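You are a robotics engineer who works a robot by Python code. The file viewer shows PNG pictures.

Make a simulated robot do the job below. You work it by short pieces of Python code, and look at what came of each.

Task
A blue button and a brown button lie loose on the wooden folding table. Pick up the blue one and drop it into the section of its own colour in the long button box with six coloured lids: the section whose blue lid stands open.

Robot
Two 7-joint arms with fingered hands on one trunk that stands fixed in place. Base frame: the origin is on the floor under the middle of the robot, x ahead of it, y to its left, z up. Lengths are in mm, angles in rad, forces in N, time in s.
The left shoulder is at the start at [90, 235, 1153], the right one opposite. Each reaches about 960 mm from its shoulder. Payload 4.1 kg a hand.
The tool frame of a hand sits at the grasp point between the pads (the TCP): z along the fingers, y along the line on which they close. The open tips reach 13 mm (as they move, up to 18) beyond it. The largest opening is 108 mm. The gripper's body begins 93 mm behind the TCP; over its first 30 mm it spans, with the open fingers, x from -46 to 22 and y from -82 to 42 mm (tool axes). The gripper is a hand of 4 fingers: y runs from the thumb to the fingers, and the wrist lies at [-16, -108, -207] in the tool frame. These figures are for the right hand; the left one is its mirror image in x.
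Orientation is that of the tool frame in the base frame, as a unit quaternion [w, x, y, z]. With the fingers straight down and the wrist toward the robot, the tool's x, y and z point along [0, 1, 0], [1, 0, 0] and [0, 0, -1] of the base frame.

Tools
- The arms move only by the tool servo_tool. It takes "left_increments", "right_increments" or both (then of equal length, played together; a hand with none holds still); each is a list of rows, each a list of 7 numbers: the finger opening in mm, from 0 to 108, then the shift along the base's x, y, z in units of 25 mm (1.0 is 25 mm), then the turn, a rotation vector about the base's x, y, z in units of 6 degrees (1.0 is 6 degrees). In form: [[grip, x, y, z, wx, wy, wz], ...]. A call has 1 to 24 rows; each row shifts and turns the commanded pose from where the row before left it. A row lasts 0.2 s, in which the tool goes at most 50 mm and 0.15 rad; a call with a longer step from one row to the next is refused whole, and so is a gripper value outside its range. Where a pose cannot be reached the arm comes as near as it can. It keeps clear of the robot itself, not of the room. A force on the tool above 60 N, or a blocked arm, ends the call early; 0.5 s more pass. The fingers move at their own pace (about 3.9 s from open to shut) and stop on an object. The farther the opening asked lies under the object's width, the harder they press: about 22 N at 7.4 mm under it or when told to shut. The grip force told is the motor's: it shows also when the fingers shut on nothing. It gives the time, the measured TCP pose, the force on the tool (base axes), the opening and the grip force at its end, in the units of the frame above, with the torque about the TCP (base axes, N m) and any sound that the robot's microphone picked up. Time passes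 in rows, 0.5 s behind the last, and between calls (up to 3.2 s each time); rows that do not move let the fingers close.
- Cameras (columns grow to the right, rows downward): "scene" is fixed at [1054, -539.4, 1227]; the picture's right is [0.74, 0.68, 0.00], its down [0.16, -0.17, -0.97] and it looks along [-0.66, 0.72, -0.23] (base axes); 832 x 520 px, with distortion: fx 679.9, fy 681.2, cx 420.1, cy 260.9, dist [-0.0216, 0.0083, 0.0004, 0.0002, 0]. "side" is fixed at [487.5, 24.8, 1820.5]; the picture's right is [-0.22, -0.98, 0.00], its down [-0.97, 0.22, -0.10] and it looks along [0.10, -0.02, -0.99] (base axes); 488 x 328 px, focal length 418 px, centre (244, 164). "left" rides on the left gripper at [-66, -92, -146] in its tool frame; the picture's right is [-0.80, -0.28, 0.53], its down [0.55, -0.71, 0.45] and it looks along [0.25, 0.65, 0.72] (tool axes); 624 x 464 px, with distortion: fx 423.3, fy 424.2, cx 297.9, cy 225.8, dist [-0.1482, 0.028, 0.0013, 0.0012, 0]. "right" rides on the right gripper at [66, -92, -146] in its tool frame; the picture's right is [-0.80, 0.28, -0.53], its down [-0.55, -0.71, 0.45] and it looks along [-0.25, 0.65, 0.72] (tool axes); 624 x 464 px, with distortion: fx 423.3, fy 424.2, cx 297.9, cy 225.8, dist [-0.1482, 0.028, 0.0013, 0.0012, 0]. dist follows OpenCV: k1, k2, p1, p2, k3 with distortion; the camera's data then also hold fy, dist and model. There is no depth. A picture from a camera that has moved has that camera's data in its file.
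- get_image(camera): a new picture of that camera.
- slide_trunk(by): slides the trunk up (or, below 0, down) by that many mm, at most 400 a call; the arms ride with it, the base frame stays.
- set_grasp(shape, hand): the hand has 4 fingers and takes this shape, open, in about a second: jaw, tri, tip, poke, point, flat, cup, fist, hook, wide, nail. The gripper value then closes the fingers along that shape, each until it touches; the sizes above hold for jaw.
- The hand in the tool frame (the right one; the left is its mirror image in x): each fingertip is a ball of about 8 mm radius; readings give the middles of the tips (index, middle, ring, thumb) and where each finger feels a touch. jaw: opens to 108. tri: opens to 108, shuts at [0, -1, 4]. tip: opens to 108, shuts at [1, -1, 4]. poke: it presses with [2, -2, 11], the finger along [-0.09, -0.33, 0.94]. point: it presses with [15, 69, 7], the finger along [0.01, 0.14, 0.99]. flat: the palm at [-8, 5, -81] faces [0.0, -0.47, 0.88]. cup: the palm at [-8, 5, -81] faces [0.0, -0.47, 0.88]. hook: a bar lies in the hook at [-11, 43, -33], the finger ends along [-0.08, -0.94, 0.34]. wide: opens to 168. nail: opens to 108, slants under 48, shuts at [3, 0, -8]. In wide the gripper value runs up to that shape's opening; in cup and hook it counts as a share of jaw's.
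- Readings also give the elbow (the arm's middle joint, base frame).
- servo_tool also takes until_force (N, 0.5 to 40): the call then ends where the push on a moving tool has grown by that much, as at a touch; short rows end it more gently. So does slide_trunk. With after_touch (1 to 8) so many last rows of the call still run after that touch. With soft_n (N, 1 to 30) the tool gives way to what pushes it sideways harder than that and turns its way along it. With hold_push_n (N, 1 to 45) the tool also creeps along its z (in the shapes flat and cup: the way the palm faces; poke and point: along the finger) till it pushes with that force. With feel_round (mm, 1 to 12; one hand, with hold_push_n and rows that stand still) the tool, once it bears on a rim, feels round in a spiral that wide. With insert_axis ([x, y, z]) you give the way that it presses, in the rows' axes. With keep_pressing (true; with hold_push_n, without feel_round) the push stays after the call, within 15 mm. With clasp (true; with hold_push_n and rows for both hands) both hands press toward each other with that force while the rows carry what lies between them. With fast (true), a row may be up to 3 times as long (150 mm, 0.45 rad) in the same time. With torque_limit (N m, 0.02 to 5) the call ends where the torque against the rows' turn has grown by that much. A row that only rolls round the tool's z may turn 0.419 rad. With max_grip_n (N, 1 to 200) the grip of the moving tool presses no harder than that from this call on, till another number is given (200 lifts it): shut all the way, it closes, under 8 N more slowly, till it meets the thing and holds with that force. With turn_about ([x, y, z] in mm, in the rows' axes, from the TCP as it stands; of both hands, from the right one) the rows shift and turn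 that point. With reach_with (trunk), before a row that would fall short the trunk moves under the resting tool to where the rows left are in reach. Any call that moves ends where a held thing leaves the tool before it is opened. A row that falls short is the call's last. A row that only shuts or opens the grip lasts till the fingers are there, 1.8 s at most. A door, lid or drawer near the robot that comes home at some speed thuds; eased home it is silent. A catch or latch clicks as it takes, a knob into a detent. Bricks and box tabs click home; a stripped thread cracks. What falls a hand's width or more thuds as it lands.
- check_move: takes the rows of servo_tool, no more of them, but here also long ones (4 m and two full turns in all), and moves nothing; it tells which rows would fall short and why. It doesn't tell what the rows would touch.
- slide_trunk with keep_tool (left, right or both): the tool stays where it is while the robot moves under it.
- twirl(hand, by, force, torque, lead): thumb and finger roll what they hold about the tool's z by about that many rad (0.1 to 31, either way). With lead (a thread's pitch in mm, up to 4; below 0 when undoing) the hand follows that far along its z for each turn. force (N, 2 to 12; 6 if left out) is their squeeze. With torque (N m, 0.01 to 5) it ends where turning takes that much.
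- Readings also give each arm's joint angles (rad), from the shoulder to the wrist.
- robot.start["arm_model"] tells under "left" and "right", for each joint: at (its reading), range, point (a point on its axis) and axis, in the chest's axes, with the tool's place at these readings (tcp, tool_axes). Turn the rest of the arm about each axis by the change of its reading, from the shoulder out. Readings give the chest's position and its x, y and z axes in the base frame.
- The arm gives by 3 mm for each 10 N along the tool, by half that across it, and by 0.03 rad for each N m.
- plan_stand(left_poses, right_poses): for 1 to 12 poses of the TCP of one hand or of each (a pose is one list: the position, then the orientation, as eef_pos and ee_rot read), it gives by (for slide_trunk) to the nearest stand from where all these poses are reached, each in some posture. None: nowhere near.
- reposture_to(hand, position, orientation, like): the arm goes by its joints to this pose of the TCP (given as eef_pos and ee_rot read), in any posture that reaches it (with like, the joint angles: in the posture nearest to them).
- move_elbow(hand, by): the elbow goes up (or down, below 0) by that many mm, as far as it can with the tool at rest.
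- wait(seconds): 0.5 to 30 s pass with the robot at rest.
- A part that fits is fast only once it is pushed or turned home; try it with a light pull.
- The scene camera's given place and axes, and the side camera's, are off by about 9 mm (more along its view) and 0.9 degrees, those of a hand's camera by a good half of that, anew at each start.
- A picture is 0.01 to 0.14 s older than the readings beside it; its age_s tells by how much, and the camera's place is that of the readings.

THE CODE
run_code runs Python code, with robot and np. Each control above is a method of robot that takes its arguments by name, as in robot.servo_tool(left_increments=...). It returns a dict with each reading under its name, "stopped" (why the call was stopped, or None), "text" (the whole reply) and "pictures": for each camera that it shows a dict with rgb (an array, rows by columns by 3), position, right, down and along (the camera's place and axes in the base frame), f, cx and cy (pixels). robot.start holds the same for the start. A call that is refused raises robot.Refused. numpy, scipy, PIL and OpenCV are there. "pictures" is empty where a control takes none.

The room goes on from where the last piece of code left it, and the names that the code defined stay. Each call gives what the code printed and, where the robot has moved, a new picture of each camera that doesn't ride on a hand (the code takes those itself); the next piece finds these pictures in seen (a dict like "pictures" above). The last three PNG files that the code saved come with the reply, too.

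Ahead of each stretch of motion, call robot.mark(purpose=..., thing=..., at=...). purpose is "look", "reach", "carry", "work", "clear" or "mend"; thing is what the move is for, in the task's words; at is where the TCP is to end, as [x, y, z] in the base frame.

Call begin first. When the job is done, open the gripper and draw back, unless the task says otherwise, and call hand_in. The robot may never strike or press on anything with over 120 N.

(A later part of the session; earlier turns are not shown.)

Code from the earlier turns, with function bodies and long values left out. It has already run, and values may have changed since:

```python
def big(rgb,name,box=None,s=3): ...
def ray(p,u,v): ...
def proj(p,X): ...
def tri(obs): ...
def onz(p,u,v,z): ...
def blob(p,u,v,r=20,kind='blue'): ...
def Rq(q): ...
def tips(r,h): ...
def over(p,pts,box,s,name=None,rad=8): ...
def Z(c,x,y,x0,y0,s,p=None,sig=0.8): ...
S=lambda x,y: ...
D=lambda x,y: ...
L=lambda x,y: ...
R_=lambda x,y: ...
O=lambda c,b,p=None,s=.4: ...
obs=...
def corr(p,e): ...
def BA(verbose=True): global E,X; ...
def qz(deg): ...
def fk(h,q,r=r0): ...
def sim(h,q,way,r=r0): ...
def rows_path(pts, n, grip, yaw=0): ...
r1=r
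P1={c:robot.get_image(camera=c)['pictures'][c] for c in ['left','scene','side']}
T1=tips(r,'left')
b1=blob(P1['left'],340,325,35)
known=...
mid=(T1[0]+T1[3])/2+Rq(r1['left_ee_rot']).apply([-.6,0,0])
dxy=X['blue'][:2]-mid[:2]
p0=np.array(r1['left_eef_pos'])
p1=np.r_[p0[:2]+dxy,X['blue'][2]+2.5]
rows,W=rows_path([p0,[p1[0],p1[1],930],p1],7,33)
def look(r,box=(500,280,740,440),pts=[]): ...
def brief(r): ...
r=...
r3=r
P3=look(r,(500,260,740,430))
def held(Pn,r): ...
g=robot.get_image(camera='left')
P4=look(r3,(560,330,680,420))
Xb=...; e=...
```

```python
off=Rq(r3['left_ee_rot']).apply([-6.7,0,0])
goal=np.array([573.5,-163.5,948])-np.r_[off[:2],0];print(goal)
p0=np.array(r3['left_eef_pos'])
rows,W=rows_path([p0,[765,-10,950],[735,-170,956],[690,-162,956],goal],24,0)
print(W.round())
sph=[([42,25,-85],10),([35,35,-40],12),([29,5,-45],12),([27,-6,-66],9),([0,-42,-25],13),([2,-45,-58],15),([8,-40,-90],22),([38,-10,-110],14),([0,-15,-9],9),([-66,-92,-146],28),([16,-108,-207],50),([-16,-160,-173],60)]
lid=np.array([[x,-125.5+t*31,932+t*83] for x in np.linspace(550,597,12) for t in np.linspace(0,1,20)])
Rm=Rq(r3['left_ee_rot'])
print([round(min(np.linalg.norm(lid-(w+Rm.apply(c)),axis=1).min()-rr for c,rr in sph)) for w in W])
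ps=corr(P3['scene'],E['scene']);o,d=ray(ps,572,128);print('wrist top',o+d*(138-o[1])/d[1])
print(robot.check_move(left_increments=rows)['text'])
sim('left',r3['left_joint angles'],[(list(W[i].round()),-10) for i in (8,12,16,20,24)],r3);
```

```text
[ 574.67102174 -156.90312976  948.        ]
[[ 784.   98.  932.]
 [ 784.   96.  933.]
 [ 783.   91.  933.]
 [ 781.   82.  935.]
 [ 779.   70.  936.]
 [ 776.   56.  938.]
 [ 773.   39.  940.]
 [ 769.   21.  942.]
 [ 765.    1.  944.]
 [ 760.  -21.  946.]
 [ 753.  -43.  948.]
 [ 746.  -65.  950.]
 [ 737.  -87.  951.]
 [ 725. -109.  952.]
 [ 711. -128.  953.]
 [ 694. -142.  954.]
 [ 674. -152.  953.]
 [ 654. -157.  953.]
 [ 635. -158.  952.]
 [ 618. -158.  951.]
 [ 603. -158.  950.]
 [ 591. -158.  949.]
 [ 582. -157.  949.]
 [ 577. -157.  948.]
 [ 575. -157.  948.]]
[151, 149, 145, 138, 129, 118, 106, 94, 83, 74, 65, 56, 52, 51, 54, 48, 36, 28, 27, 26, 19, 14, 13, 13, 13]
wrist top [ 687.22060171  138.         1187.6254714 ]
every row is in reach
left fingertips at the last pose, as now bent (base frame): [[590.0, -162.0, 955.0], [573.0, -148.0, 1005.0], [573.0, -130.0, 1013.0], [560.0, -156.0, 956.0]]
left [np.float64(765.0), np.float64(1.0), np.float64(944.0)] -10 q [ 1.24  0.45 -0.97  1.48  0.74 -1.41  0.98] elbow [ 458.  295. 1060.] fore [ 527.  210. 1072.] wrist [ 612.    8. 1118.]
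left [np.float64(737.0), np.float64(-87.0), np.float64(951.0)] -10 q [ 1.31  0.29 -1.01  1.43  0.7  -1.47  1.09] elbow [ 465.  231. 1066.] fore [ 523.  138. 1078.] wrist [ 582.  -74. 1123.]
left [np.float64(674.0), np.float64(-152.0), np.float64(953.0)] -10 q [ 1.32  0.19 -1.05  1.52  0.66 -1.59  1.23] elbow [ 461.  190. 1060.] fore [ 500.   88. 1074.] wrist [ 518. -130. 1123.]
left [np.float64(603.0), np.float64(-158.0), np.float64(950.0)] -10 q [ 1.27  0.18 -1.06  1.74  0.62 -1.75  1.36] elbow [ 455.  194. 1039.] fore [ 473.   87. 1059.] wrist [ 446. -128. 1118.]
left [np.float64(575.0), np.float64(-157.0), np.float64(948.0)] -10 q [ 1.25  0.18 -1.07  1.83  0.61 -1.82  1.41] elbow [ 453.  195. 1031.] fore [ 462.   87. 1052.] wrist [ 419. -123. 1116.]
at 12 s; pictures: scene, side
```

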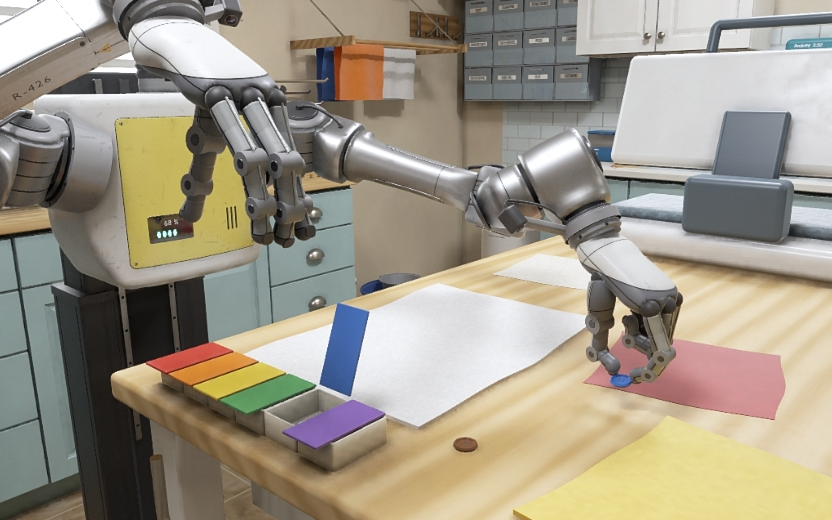

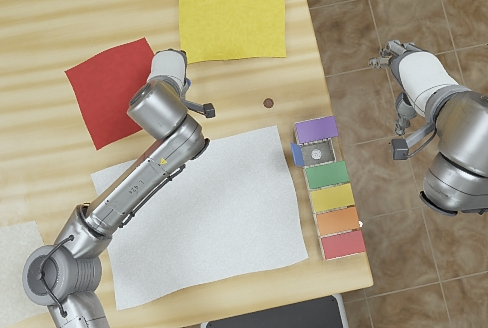

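```python
robot.mark(purpose='carry',thing='blue button',at=[574.5,-157,938])
r=robot.servo_tool(left_increments=rows);brief(r);r5=r
P5=look(r,(220,270,460,480))
held(P5,r)
```

```text
clock: 17.3
left_eef_pos: [574.8, -158.5, 949.5]
left_ee_rot: [-0.001, 0.766, 0.642, -0.001]
left_contact_force: [-0.1, -0.3, 1.3]
left_ft_torque: [0.01, 0.01, -0.02]
left_finger_gap: 15.4
left_grip_force: 3.4
left_shape: nail
left_fingertips: [[-1.7, 15.0, -8.0], [8.8, -4.2, -57.4], [26.9, -6.0, -66.2], [-1.0, -15.0, -9.4]]
left_touch: [[-3.8, 11.5, -0.2], -, -, [-0.7, -10.0, -0.2]]
left_joint angles: [1.335, 0.244, -1.164, 1.862, 0.71, -1.751, 1.522]
left_elbow: [463.6, 209.8, 1067.0]
left joints allow a turn about the tool's z of: [2.967, -1.222] 

[[ 589.3 -162.8  957.5]
 [ 572.4 -149.1 1006.9]
 [ 573.8 -131.  1015.7]
 [ 559.9 -156.9  958.9]] [ 574.6 -159.8  958.2]
hand cam blob 310.9475753604194 292.4613368283093 763
at 17 s; pictures: scene, side, c.png, d.png
```

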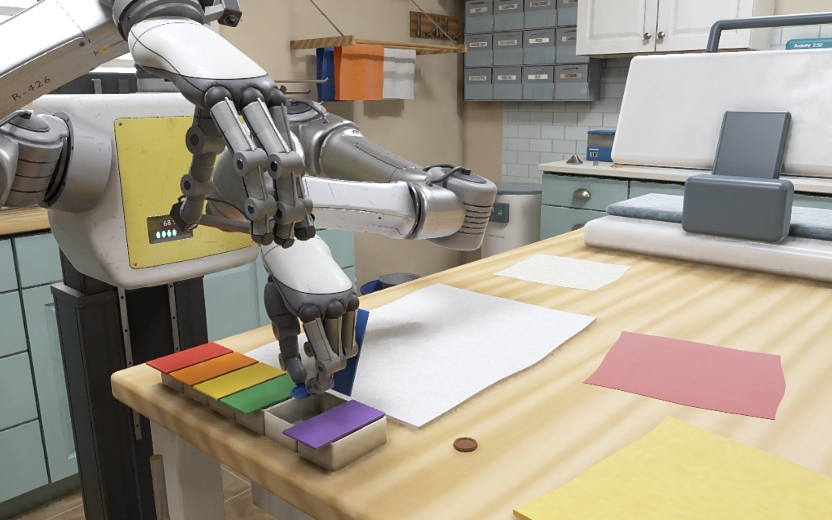

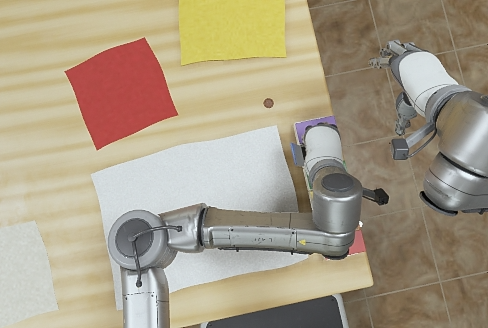

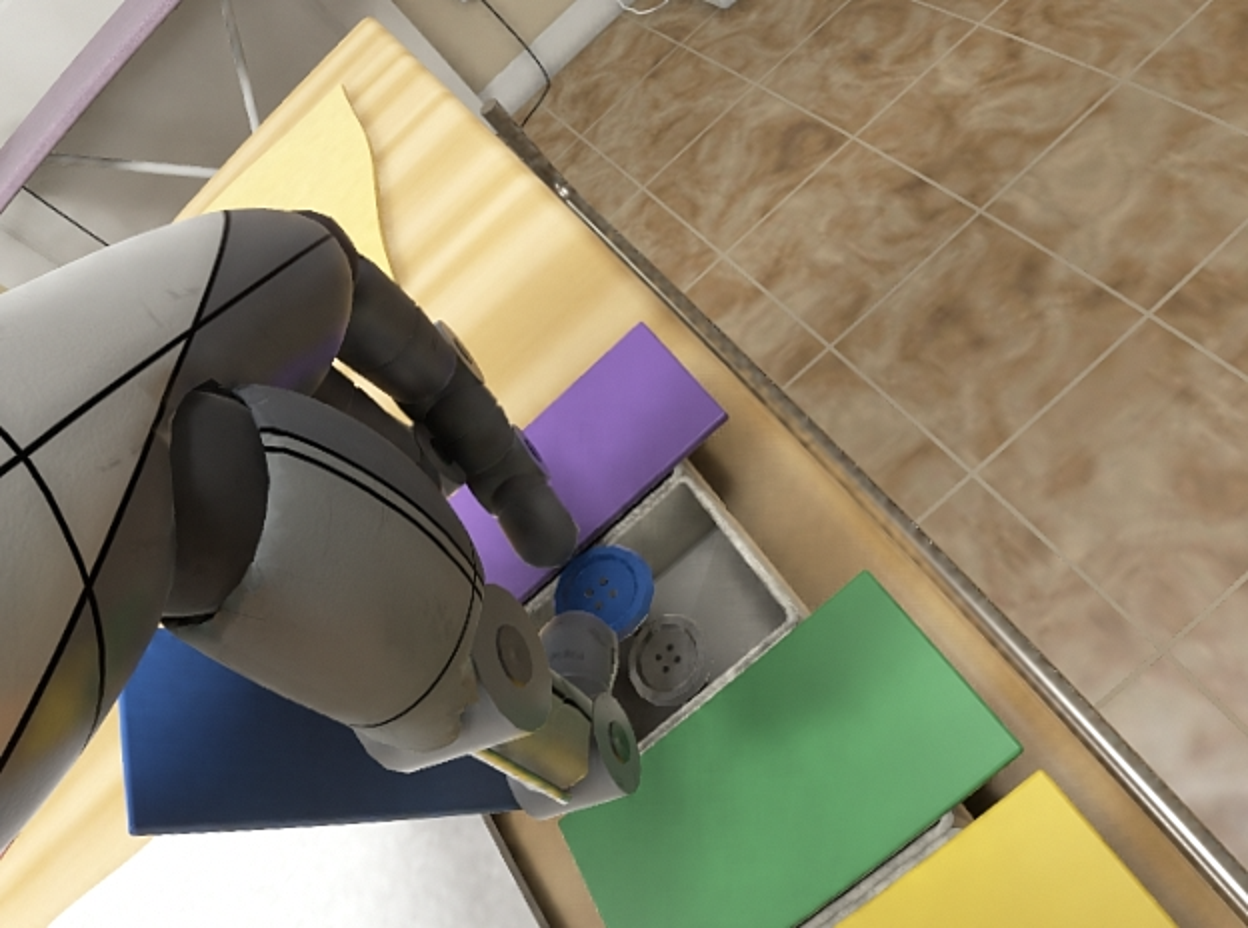

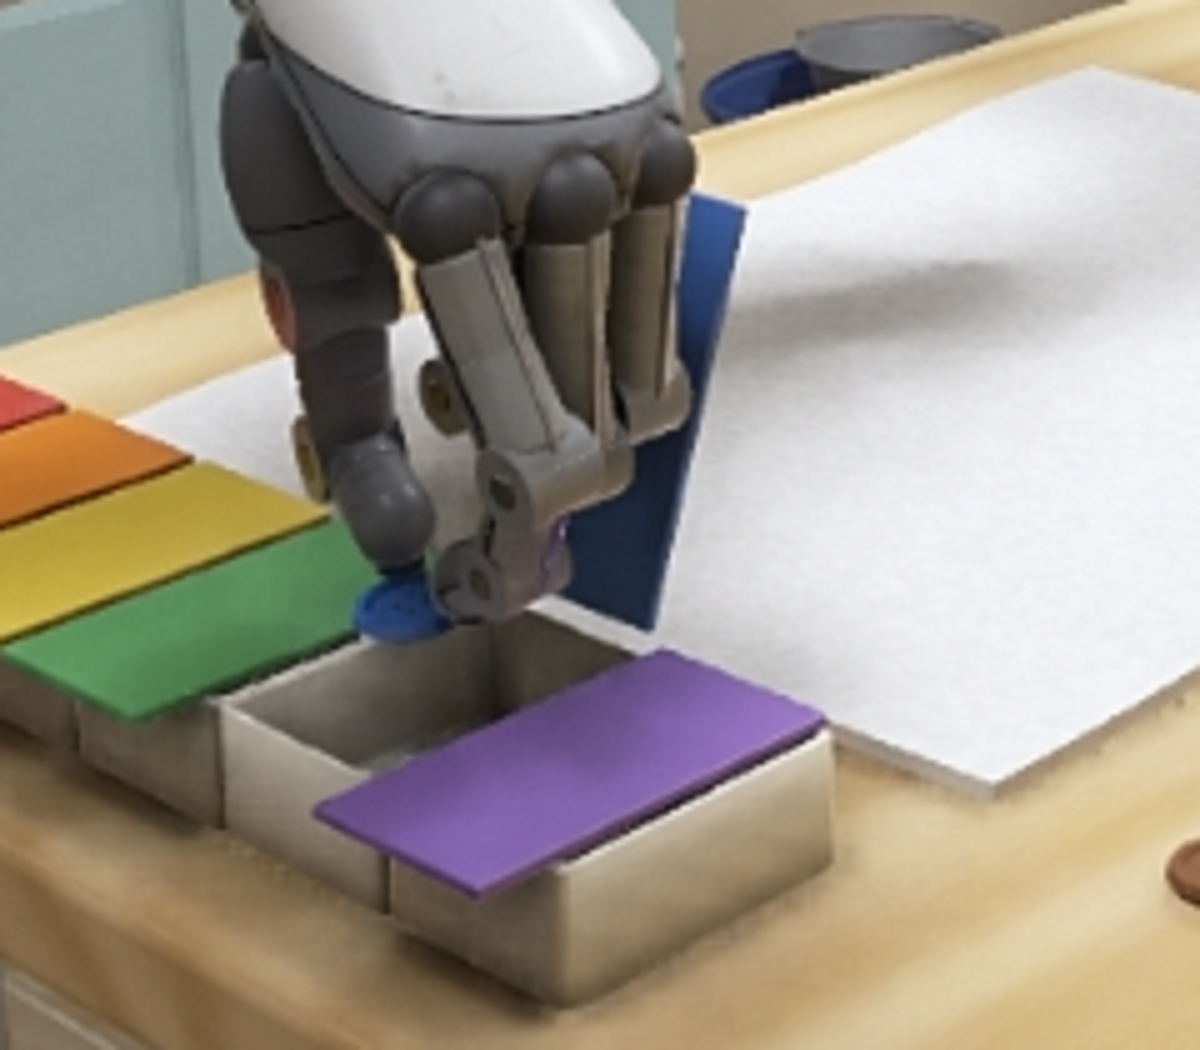

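```python
pl=corr(P5['left'],E['left'])
c1=onz(pl,682/2,477/2,929.5);c2=onz(pl,791/2,620/2,929.5);print(c1,c2)
bpos=np.array(r5['left_eef_pos'])+off;print(bpos)
assert abs((c1[0]+c2[0])/2-bpos[0])<5 and bpos[1]-c1[1]>18
r=robot.servo_tool(left_increments=[[0,0,0,z/25,0,0,0] for z in (-3,-4,-3,-2)]);brief(r)
if r['stopped'] is None:
    robot.mark(purpose='clear',thing='blue button',at=[float(v) for v in r['left_eef_pos']])
    r=robot.servo_tool(left_increments=[[30,0,0,0,0,0,0]]);brief(r)
r6=r
P6=look(r,(220,270,460,480))
```

```text
[ 595.7 -190.   929.5] [ 548.7 -189.5  929.5]
[ 573.62897826 -165.09687024  949.50332677]
clock: 18.4
left_eef_pos: [575.6, -157.6, 934.3]
left_ee_rot: [-0.003, 0.766, 0.642, -0.001]
left_contact_force: [0.1, 0.5, -0.5]
left_ft_torque: [-0.02, -0.01, 0.03]
left_finger_gap: 15.4
left_grip_force: 3.0
left_shape: nail
left_fingertips: [[-1.7, 15.0, -8.0], [8.8, -4.2, -57.4], [26.9, -6.0, -66.2], [-1.0, -15.0, -9.4]]
left_touch: [[-4.7, 11.8, 0.4], -, -, [-1.5, -10.3, -0.8]]
left_joint angles: [1.316, 0.243, -1.183, 1.859, 0.689, -1.737, 1.524]
left_elbow: [460.7, 213.5, 1059.6]
left joints allow a turn about the tool's z of: [2.967, -1.222] 

clock: 19.6
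left_eef_pos: [575.6, -157.6, 934.7]
left_ee_rot: [-0.003, 0.766, 0.642, -0.001]
left_contact_force: [0.0, 0.1, -0.3]
left_mean force: [0.01, -0.06, 0.03]
left_ft_torque: [0.0, 0.01, -0.02]
left_finger_gap: 30.2
left_grip_force: 0.1
left_shape: nail
left_fingertips: [[-0.7, 23.0, -7.8], [9.4, -3.8, -51.1], [27.5, -6.4, -60.3], [0.1, -23.3, -9.2]]
left_joint angles: [1.316, 0.243, -1.182, 1.859, 0.689, -1.737, 1.524]
left_elbow: [460.7, 213.5, 1059.6]
left joints allow a turn about the tool's z of: [2.967, -1.222] 

[[ 598.2 -162.3  942.4]
 [ 573.8 -147.9  985.8]
 [ 574.4 -129.6  995.1]
 [ 552.7 -153.5  944. ]] [ 575.4 -157.9  943.2]
at 20 s; pictures: scene, side, c.png, d.png
```

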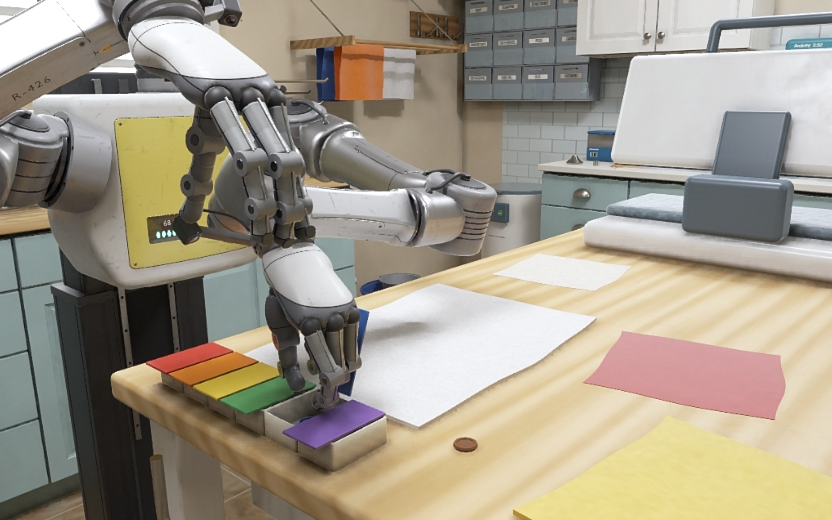

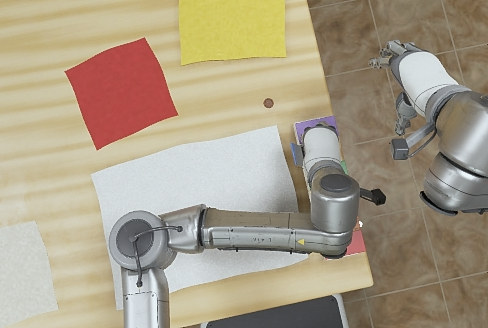

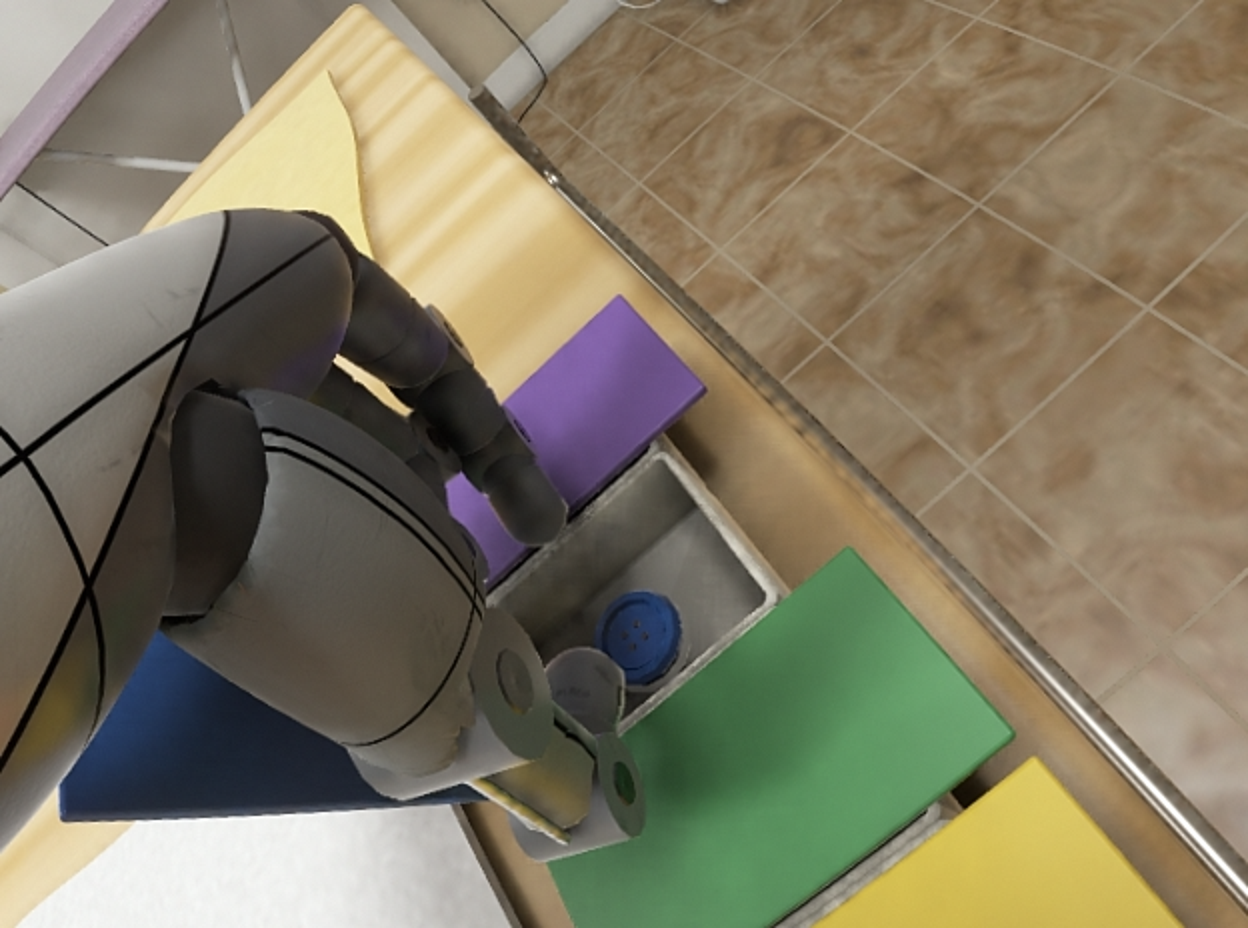

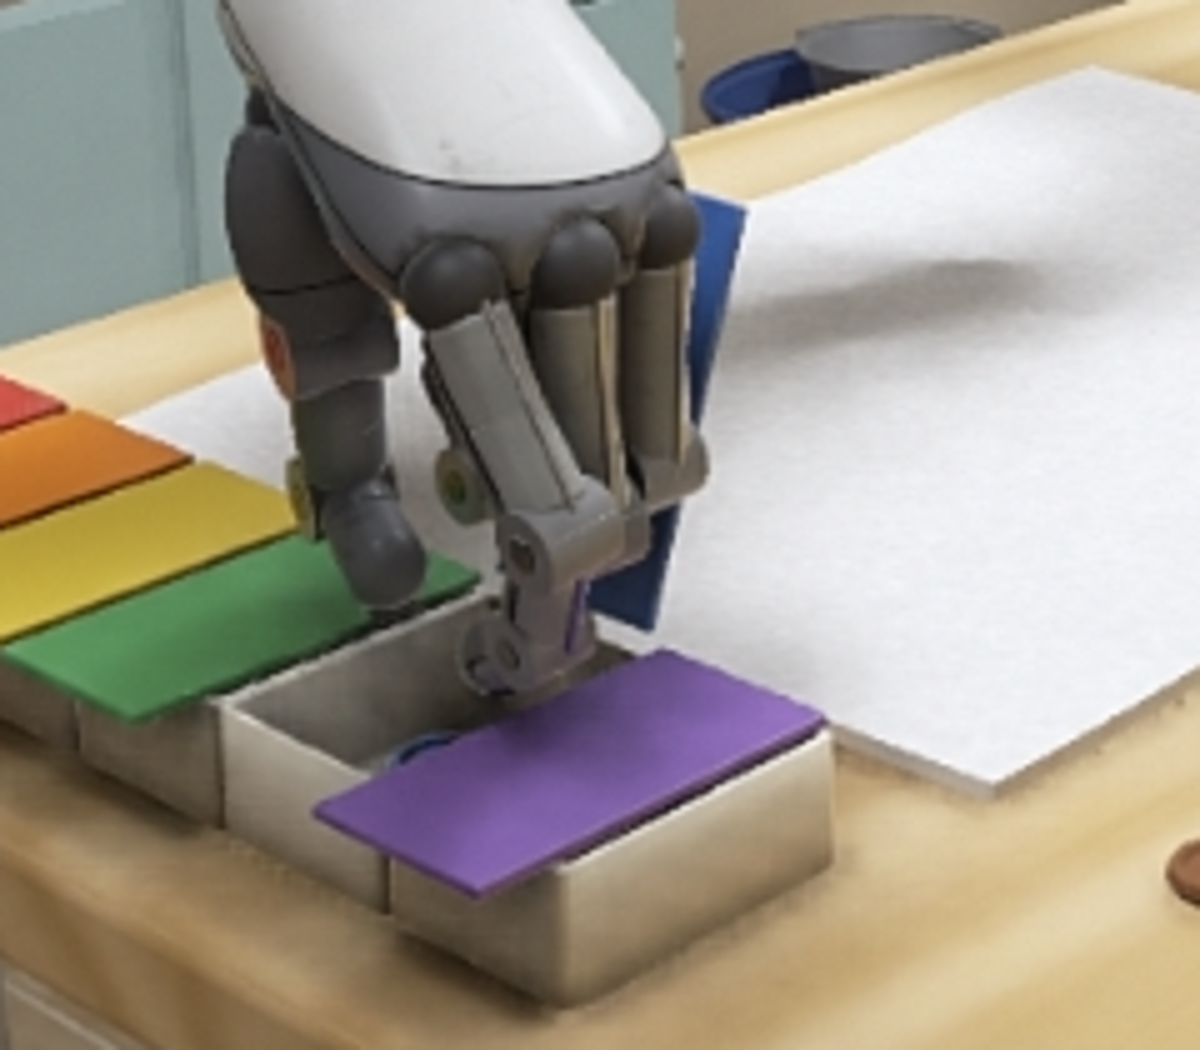

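```python
p0=np.array(r6['left_eef_pos']);end=[590,-10,1085]
rows,W=rows_path([p0,[576,-161,1040],[576,-150,1080],end],14,30)
for i in range(9,14): rows[i][0]=45.
sph2=sph+[([0,23,-8],10),([0,-23,-9],10),([0,-50,-25],13)]
cl=[round(min(np.linalg.norm(lid-(w+Rm.apply(c)),axis=1).min()-rr for c,rr in sph2)) for w in W];print(cl)
cm=robot.check_move(left_increments=rows)['text'];print(cm)
assert min(cl[1:])>=cl[0] and cm.startswith('every row')
robot.mark(purpose='clear',thing='button box',at=end)
r=robot.servo_tool(left_increments=rows);print(r['text'])
F={c:robot.get_image(camera=c)['pictures'][c] for c in ['right','side','scene']}
big(F['side']['rgb'],'c.png',(150,50,400,290),4);big(F['right']['rgb'],'d.png',(0,160,220,464),3)
```

```text
[9, 10, 14, 20, 26, 38, 45, 48, 54, 60, 71, 82, 93, 100, 103]
every row is in reach
left fingertips at the last pose, as now bent (base frame): [[611.0, -15.0, 1093.0], [587.0, 0.0, 1136.0], [587.0, 18.0, 1145.0], [566.0, -6.0, 1094.0]]
clock: 22.9
left_eef_pos: [587.8, -8.9, 1085.4]
left_ee_rot: [-0.001, 0.766, 0.642, -0.001]
left_contact_force: [-0.6, 0.4, 0.0]
left_ft_torque: [-0.03, -0.01, -0.01]
left_finger_gap: 44.0
left_grip_force: 0.2
left_shape: nail
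left_fingertips: [[-0.6, 30.4, -8.9], [9.4, -3.8, -51.1], [27.5, -6.4, -60.3], [1.2, -30.1, -9.0]]
left_joint angles: [1.508, 0.693, -1.014, 2.122, 1.101, -1.723, 1.464]
left_elbow: [456.5, 352.1, 1186.5]
right_eef_pos: [625.8, -250.9, 1134.0]
right_ee_rot: [0.0, 0.707, 0.707, -0.001]
right_contact_force: [-0.5, -0.3, 0.8]
right_ft_torque: [-0.01, 0.0, 0.0]
right_finger_gap: 108.0
right_grip_force: 0.0
right_shape: jaw
right_fingertips: [[8.6, 60.9, 4.1], [-10.1, 62.5, 4.4], [-27.9, 62.2, 0.1], [-6.7, -60.4, 2.2]]
right_joint angles: [1.168, 1.063, -0.522, 2.114, 1.169, -1.827, 1.066]
right_elbow: [365.6, -498.9, 1143.8]
left joints allow a turn about the tool's z of: [4.014, -1.92]
trunk travel left (down, up): [-647.0, 293.0]
chest position: [5.4, -0.1, 1139.3]
chest axes: [[1.0, 0.0, -0.0045], [0.0, 1.0, 0.0009], [0.0045, -0.0009, 1.0]]
at 23 s; pictures: scene, side, c.png, d.png
```

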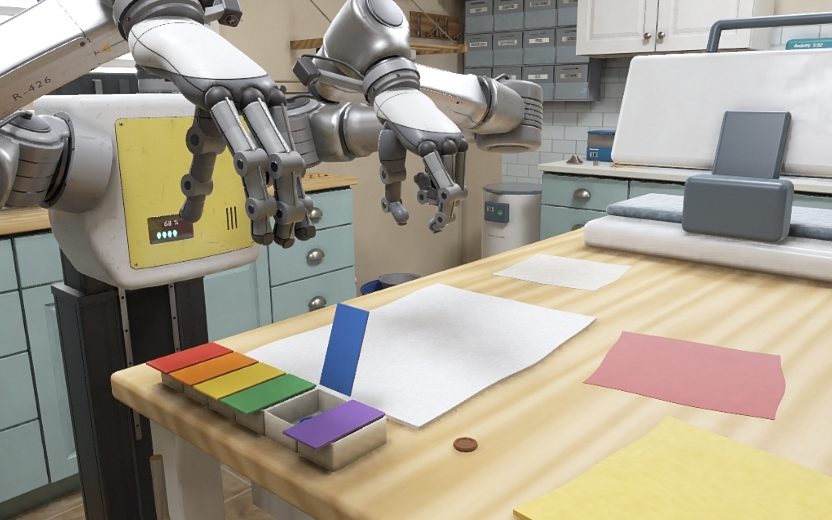

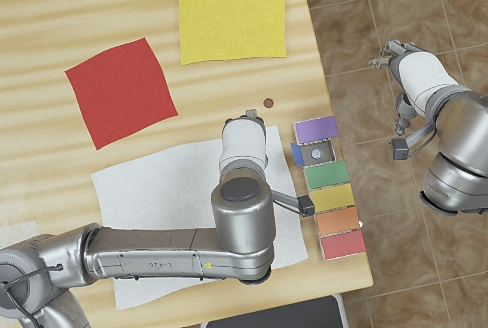

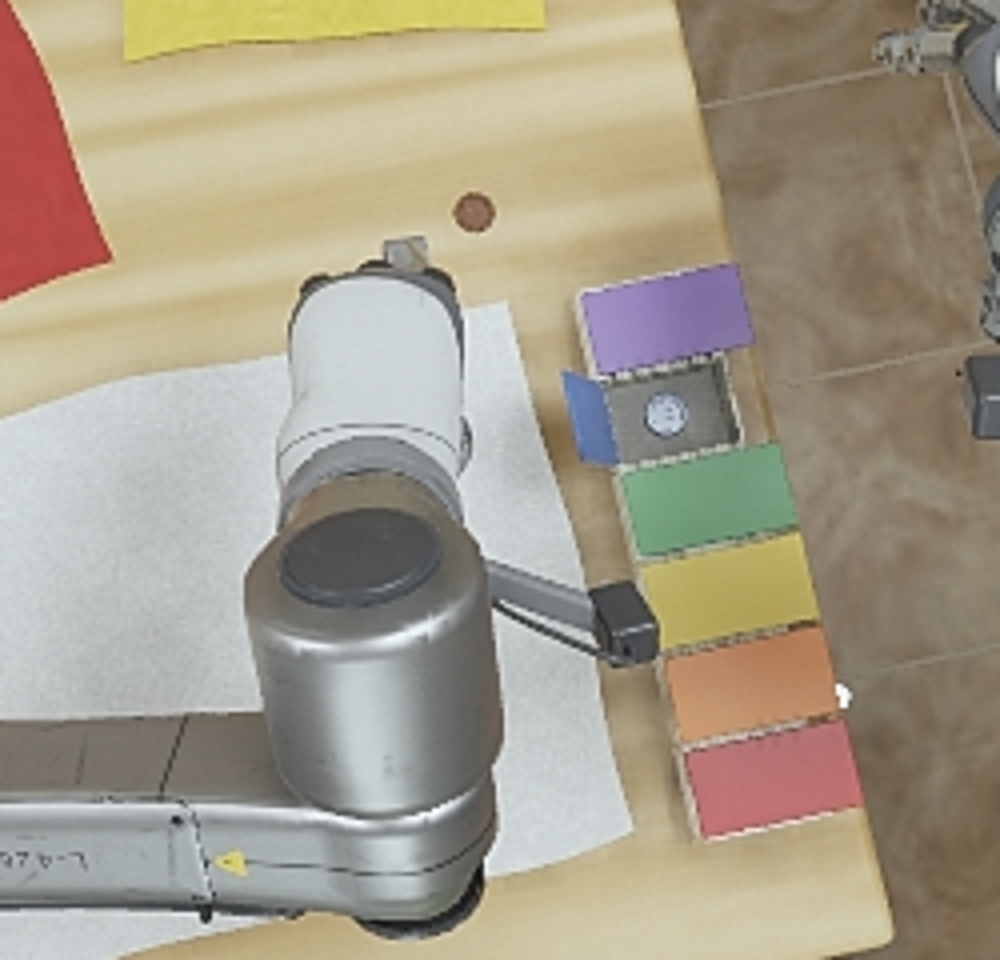

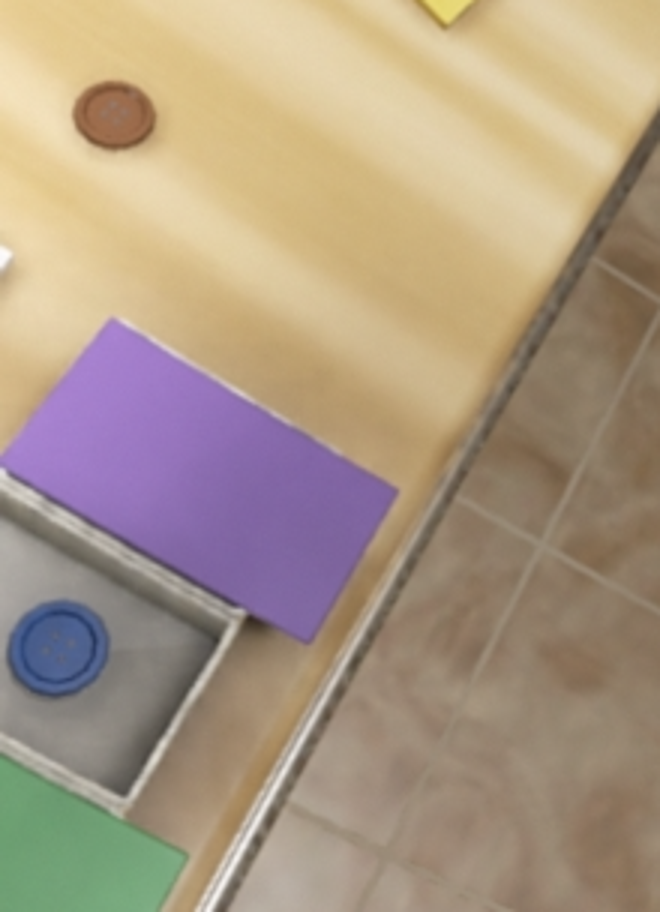

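Request:
hand_in()

```text
Handed in.
```

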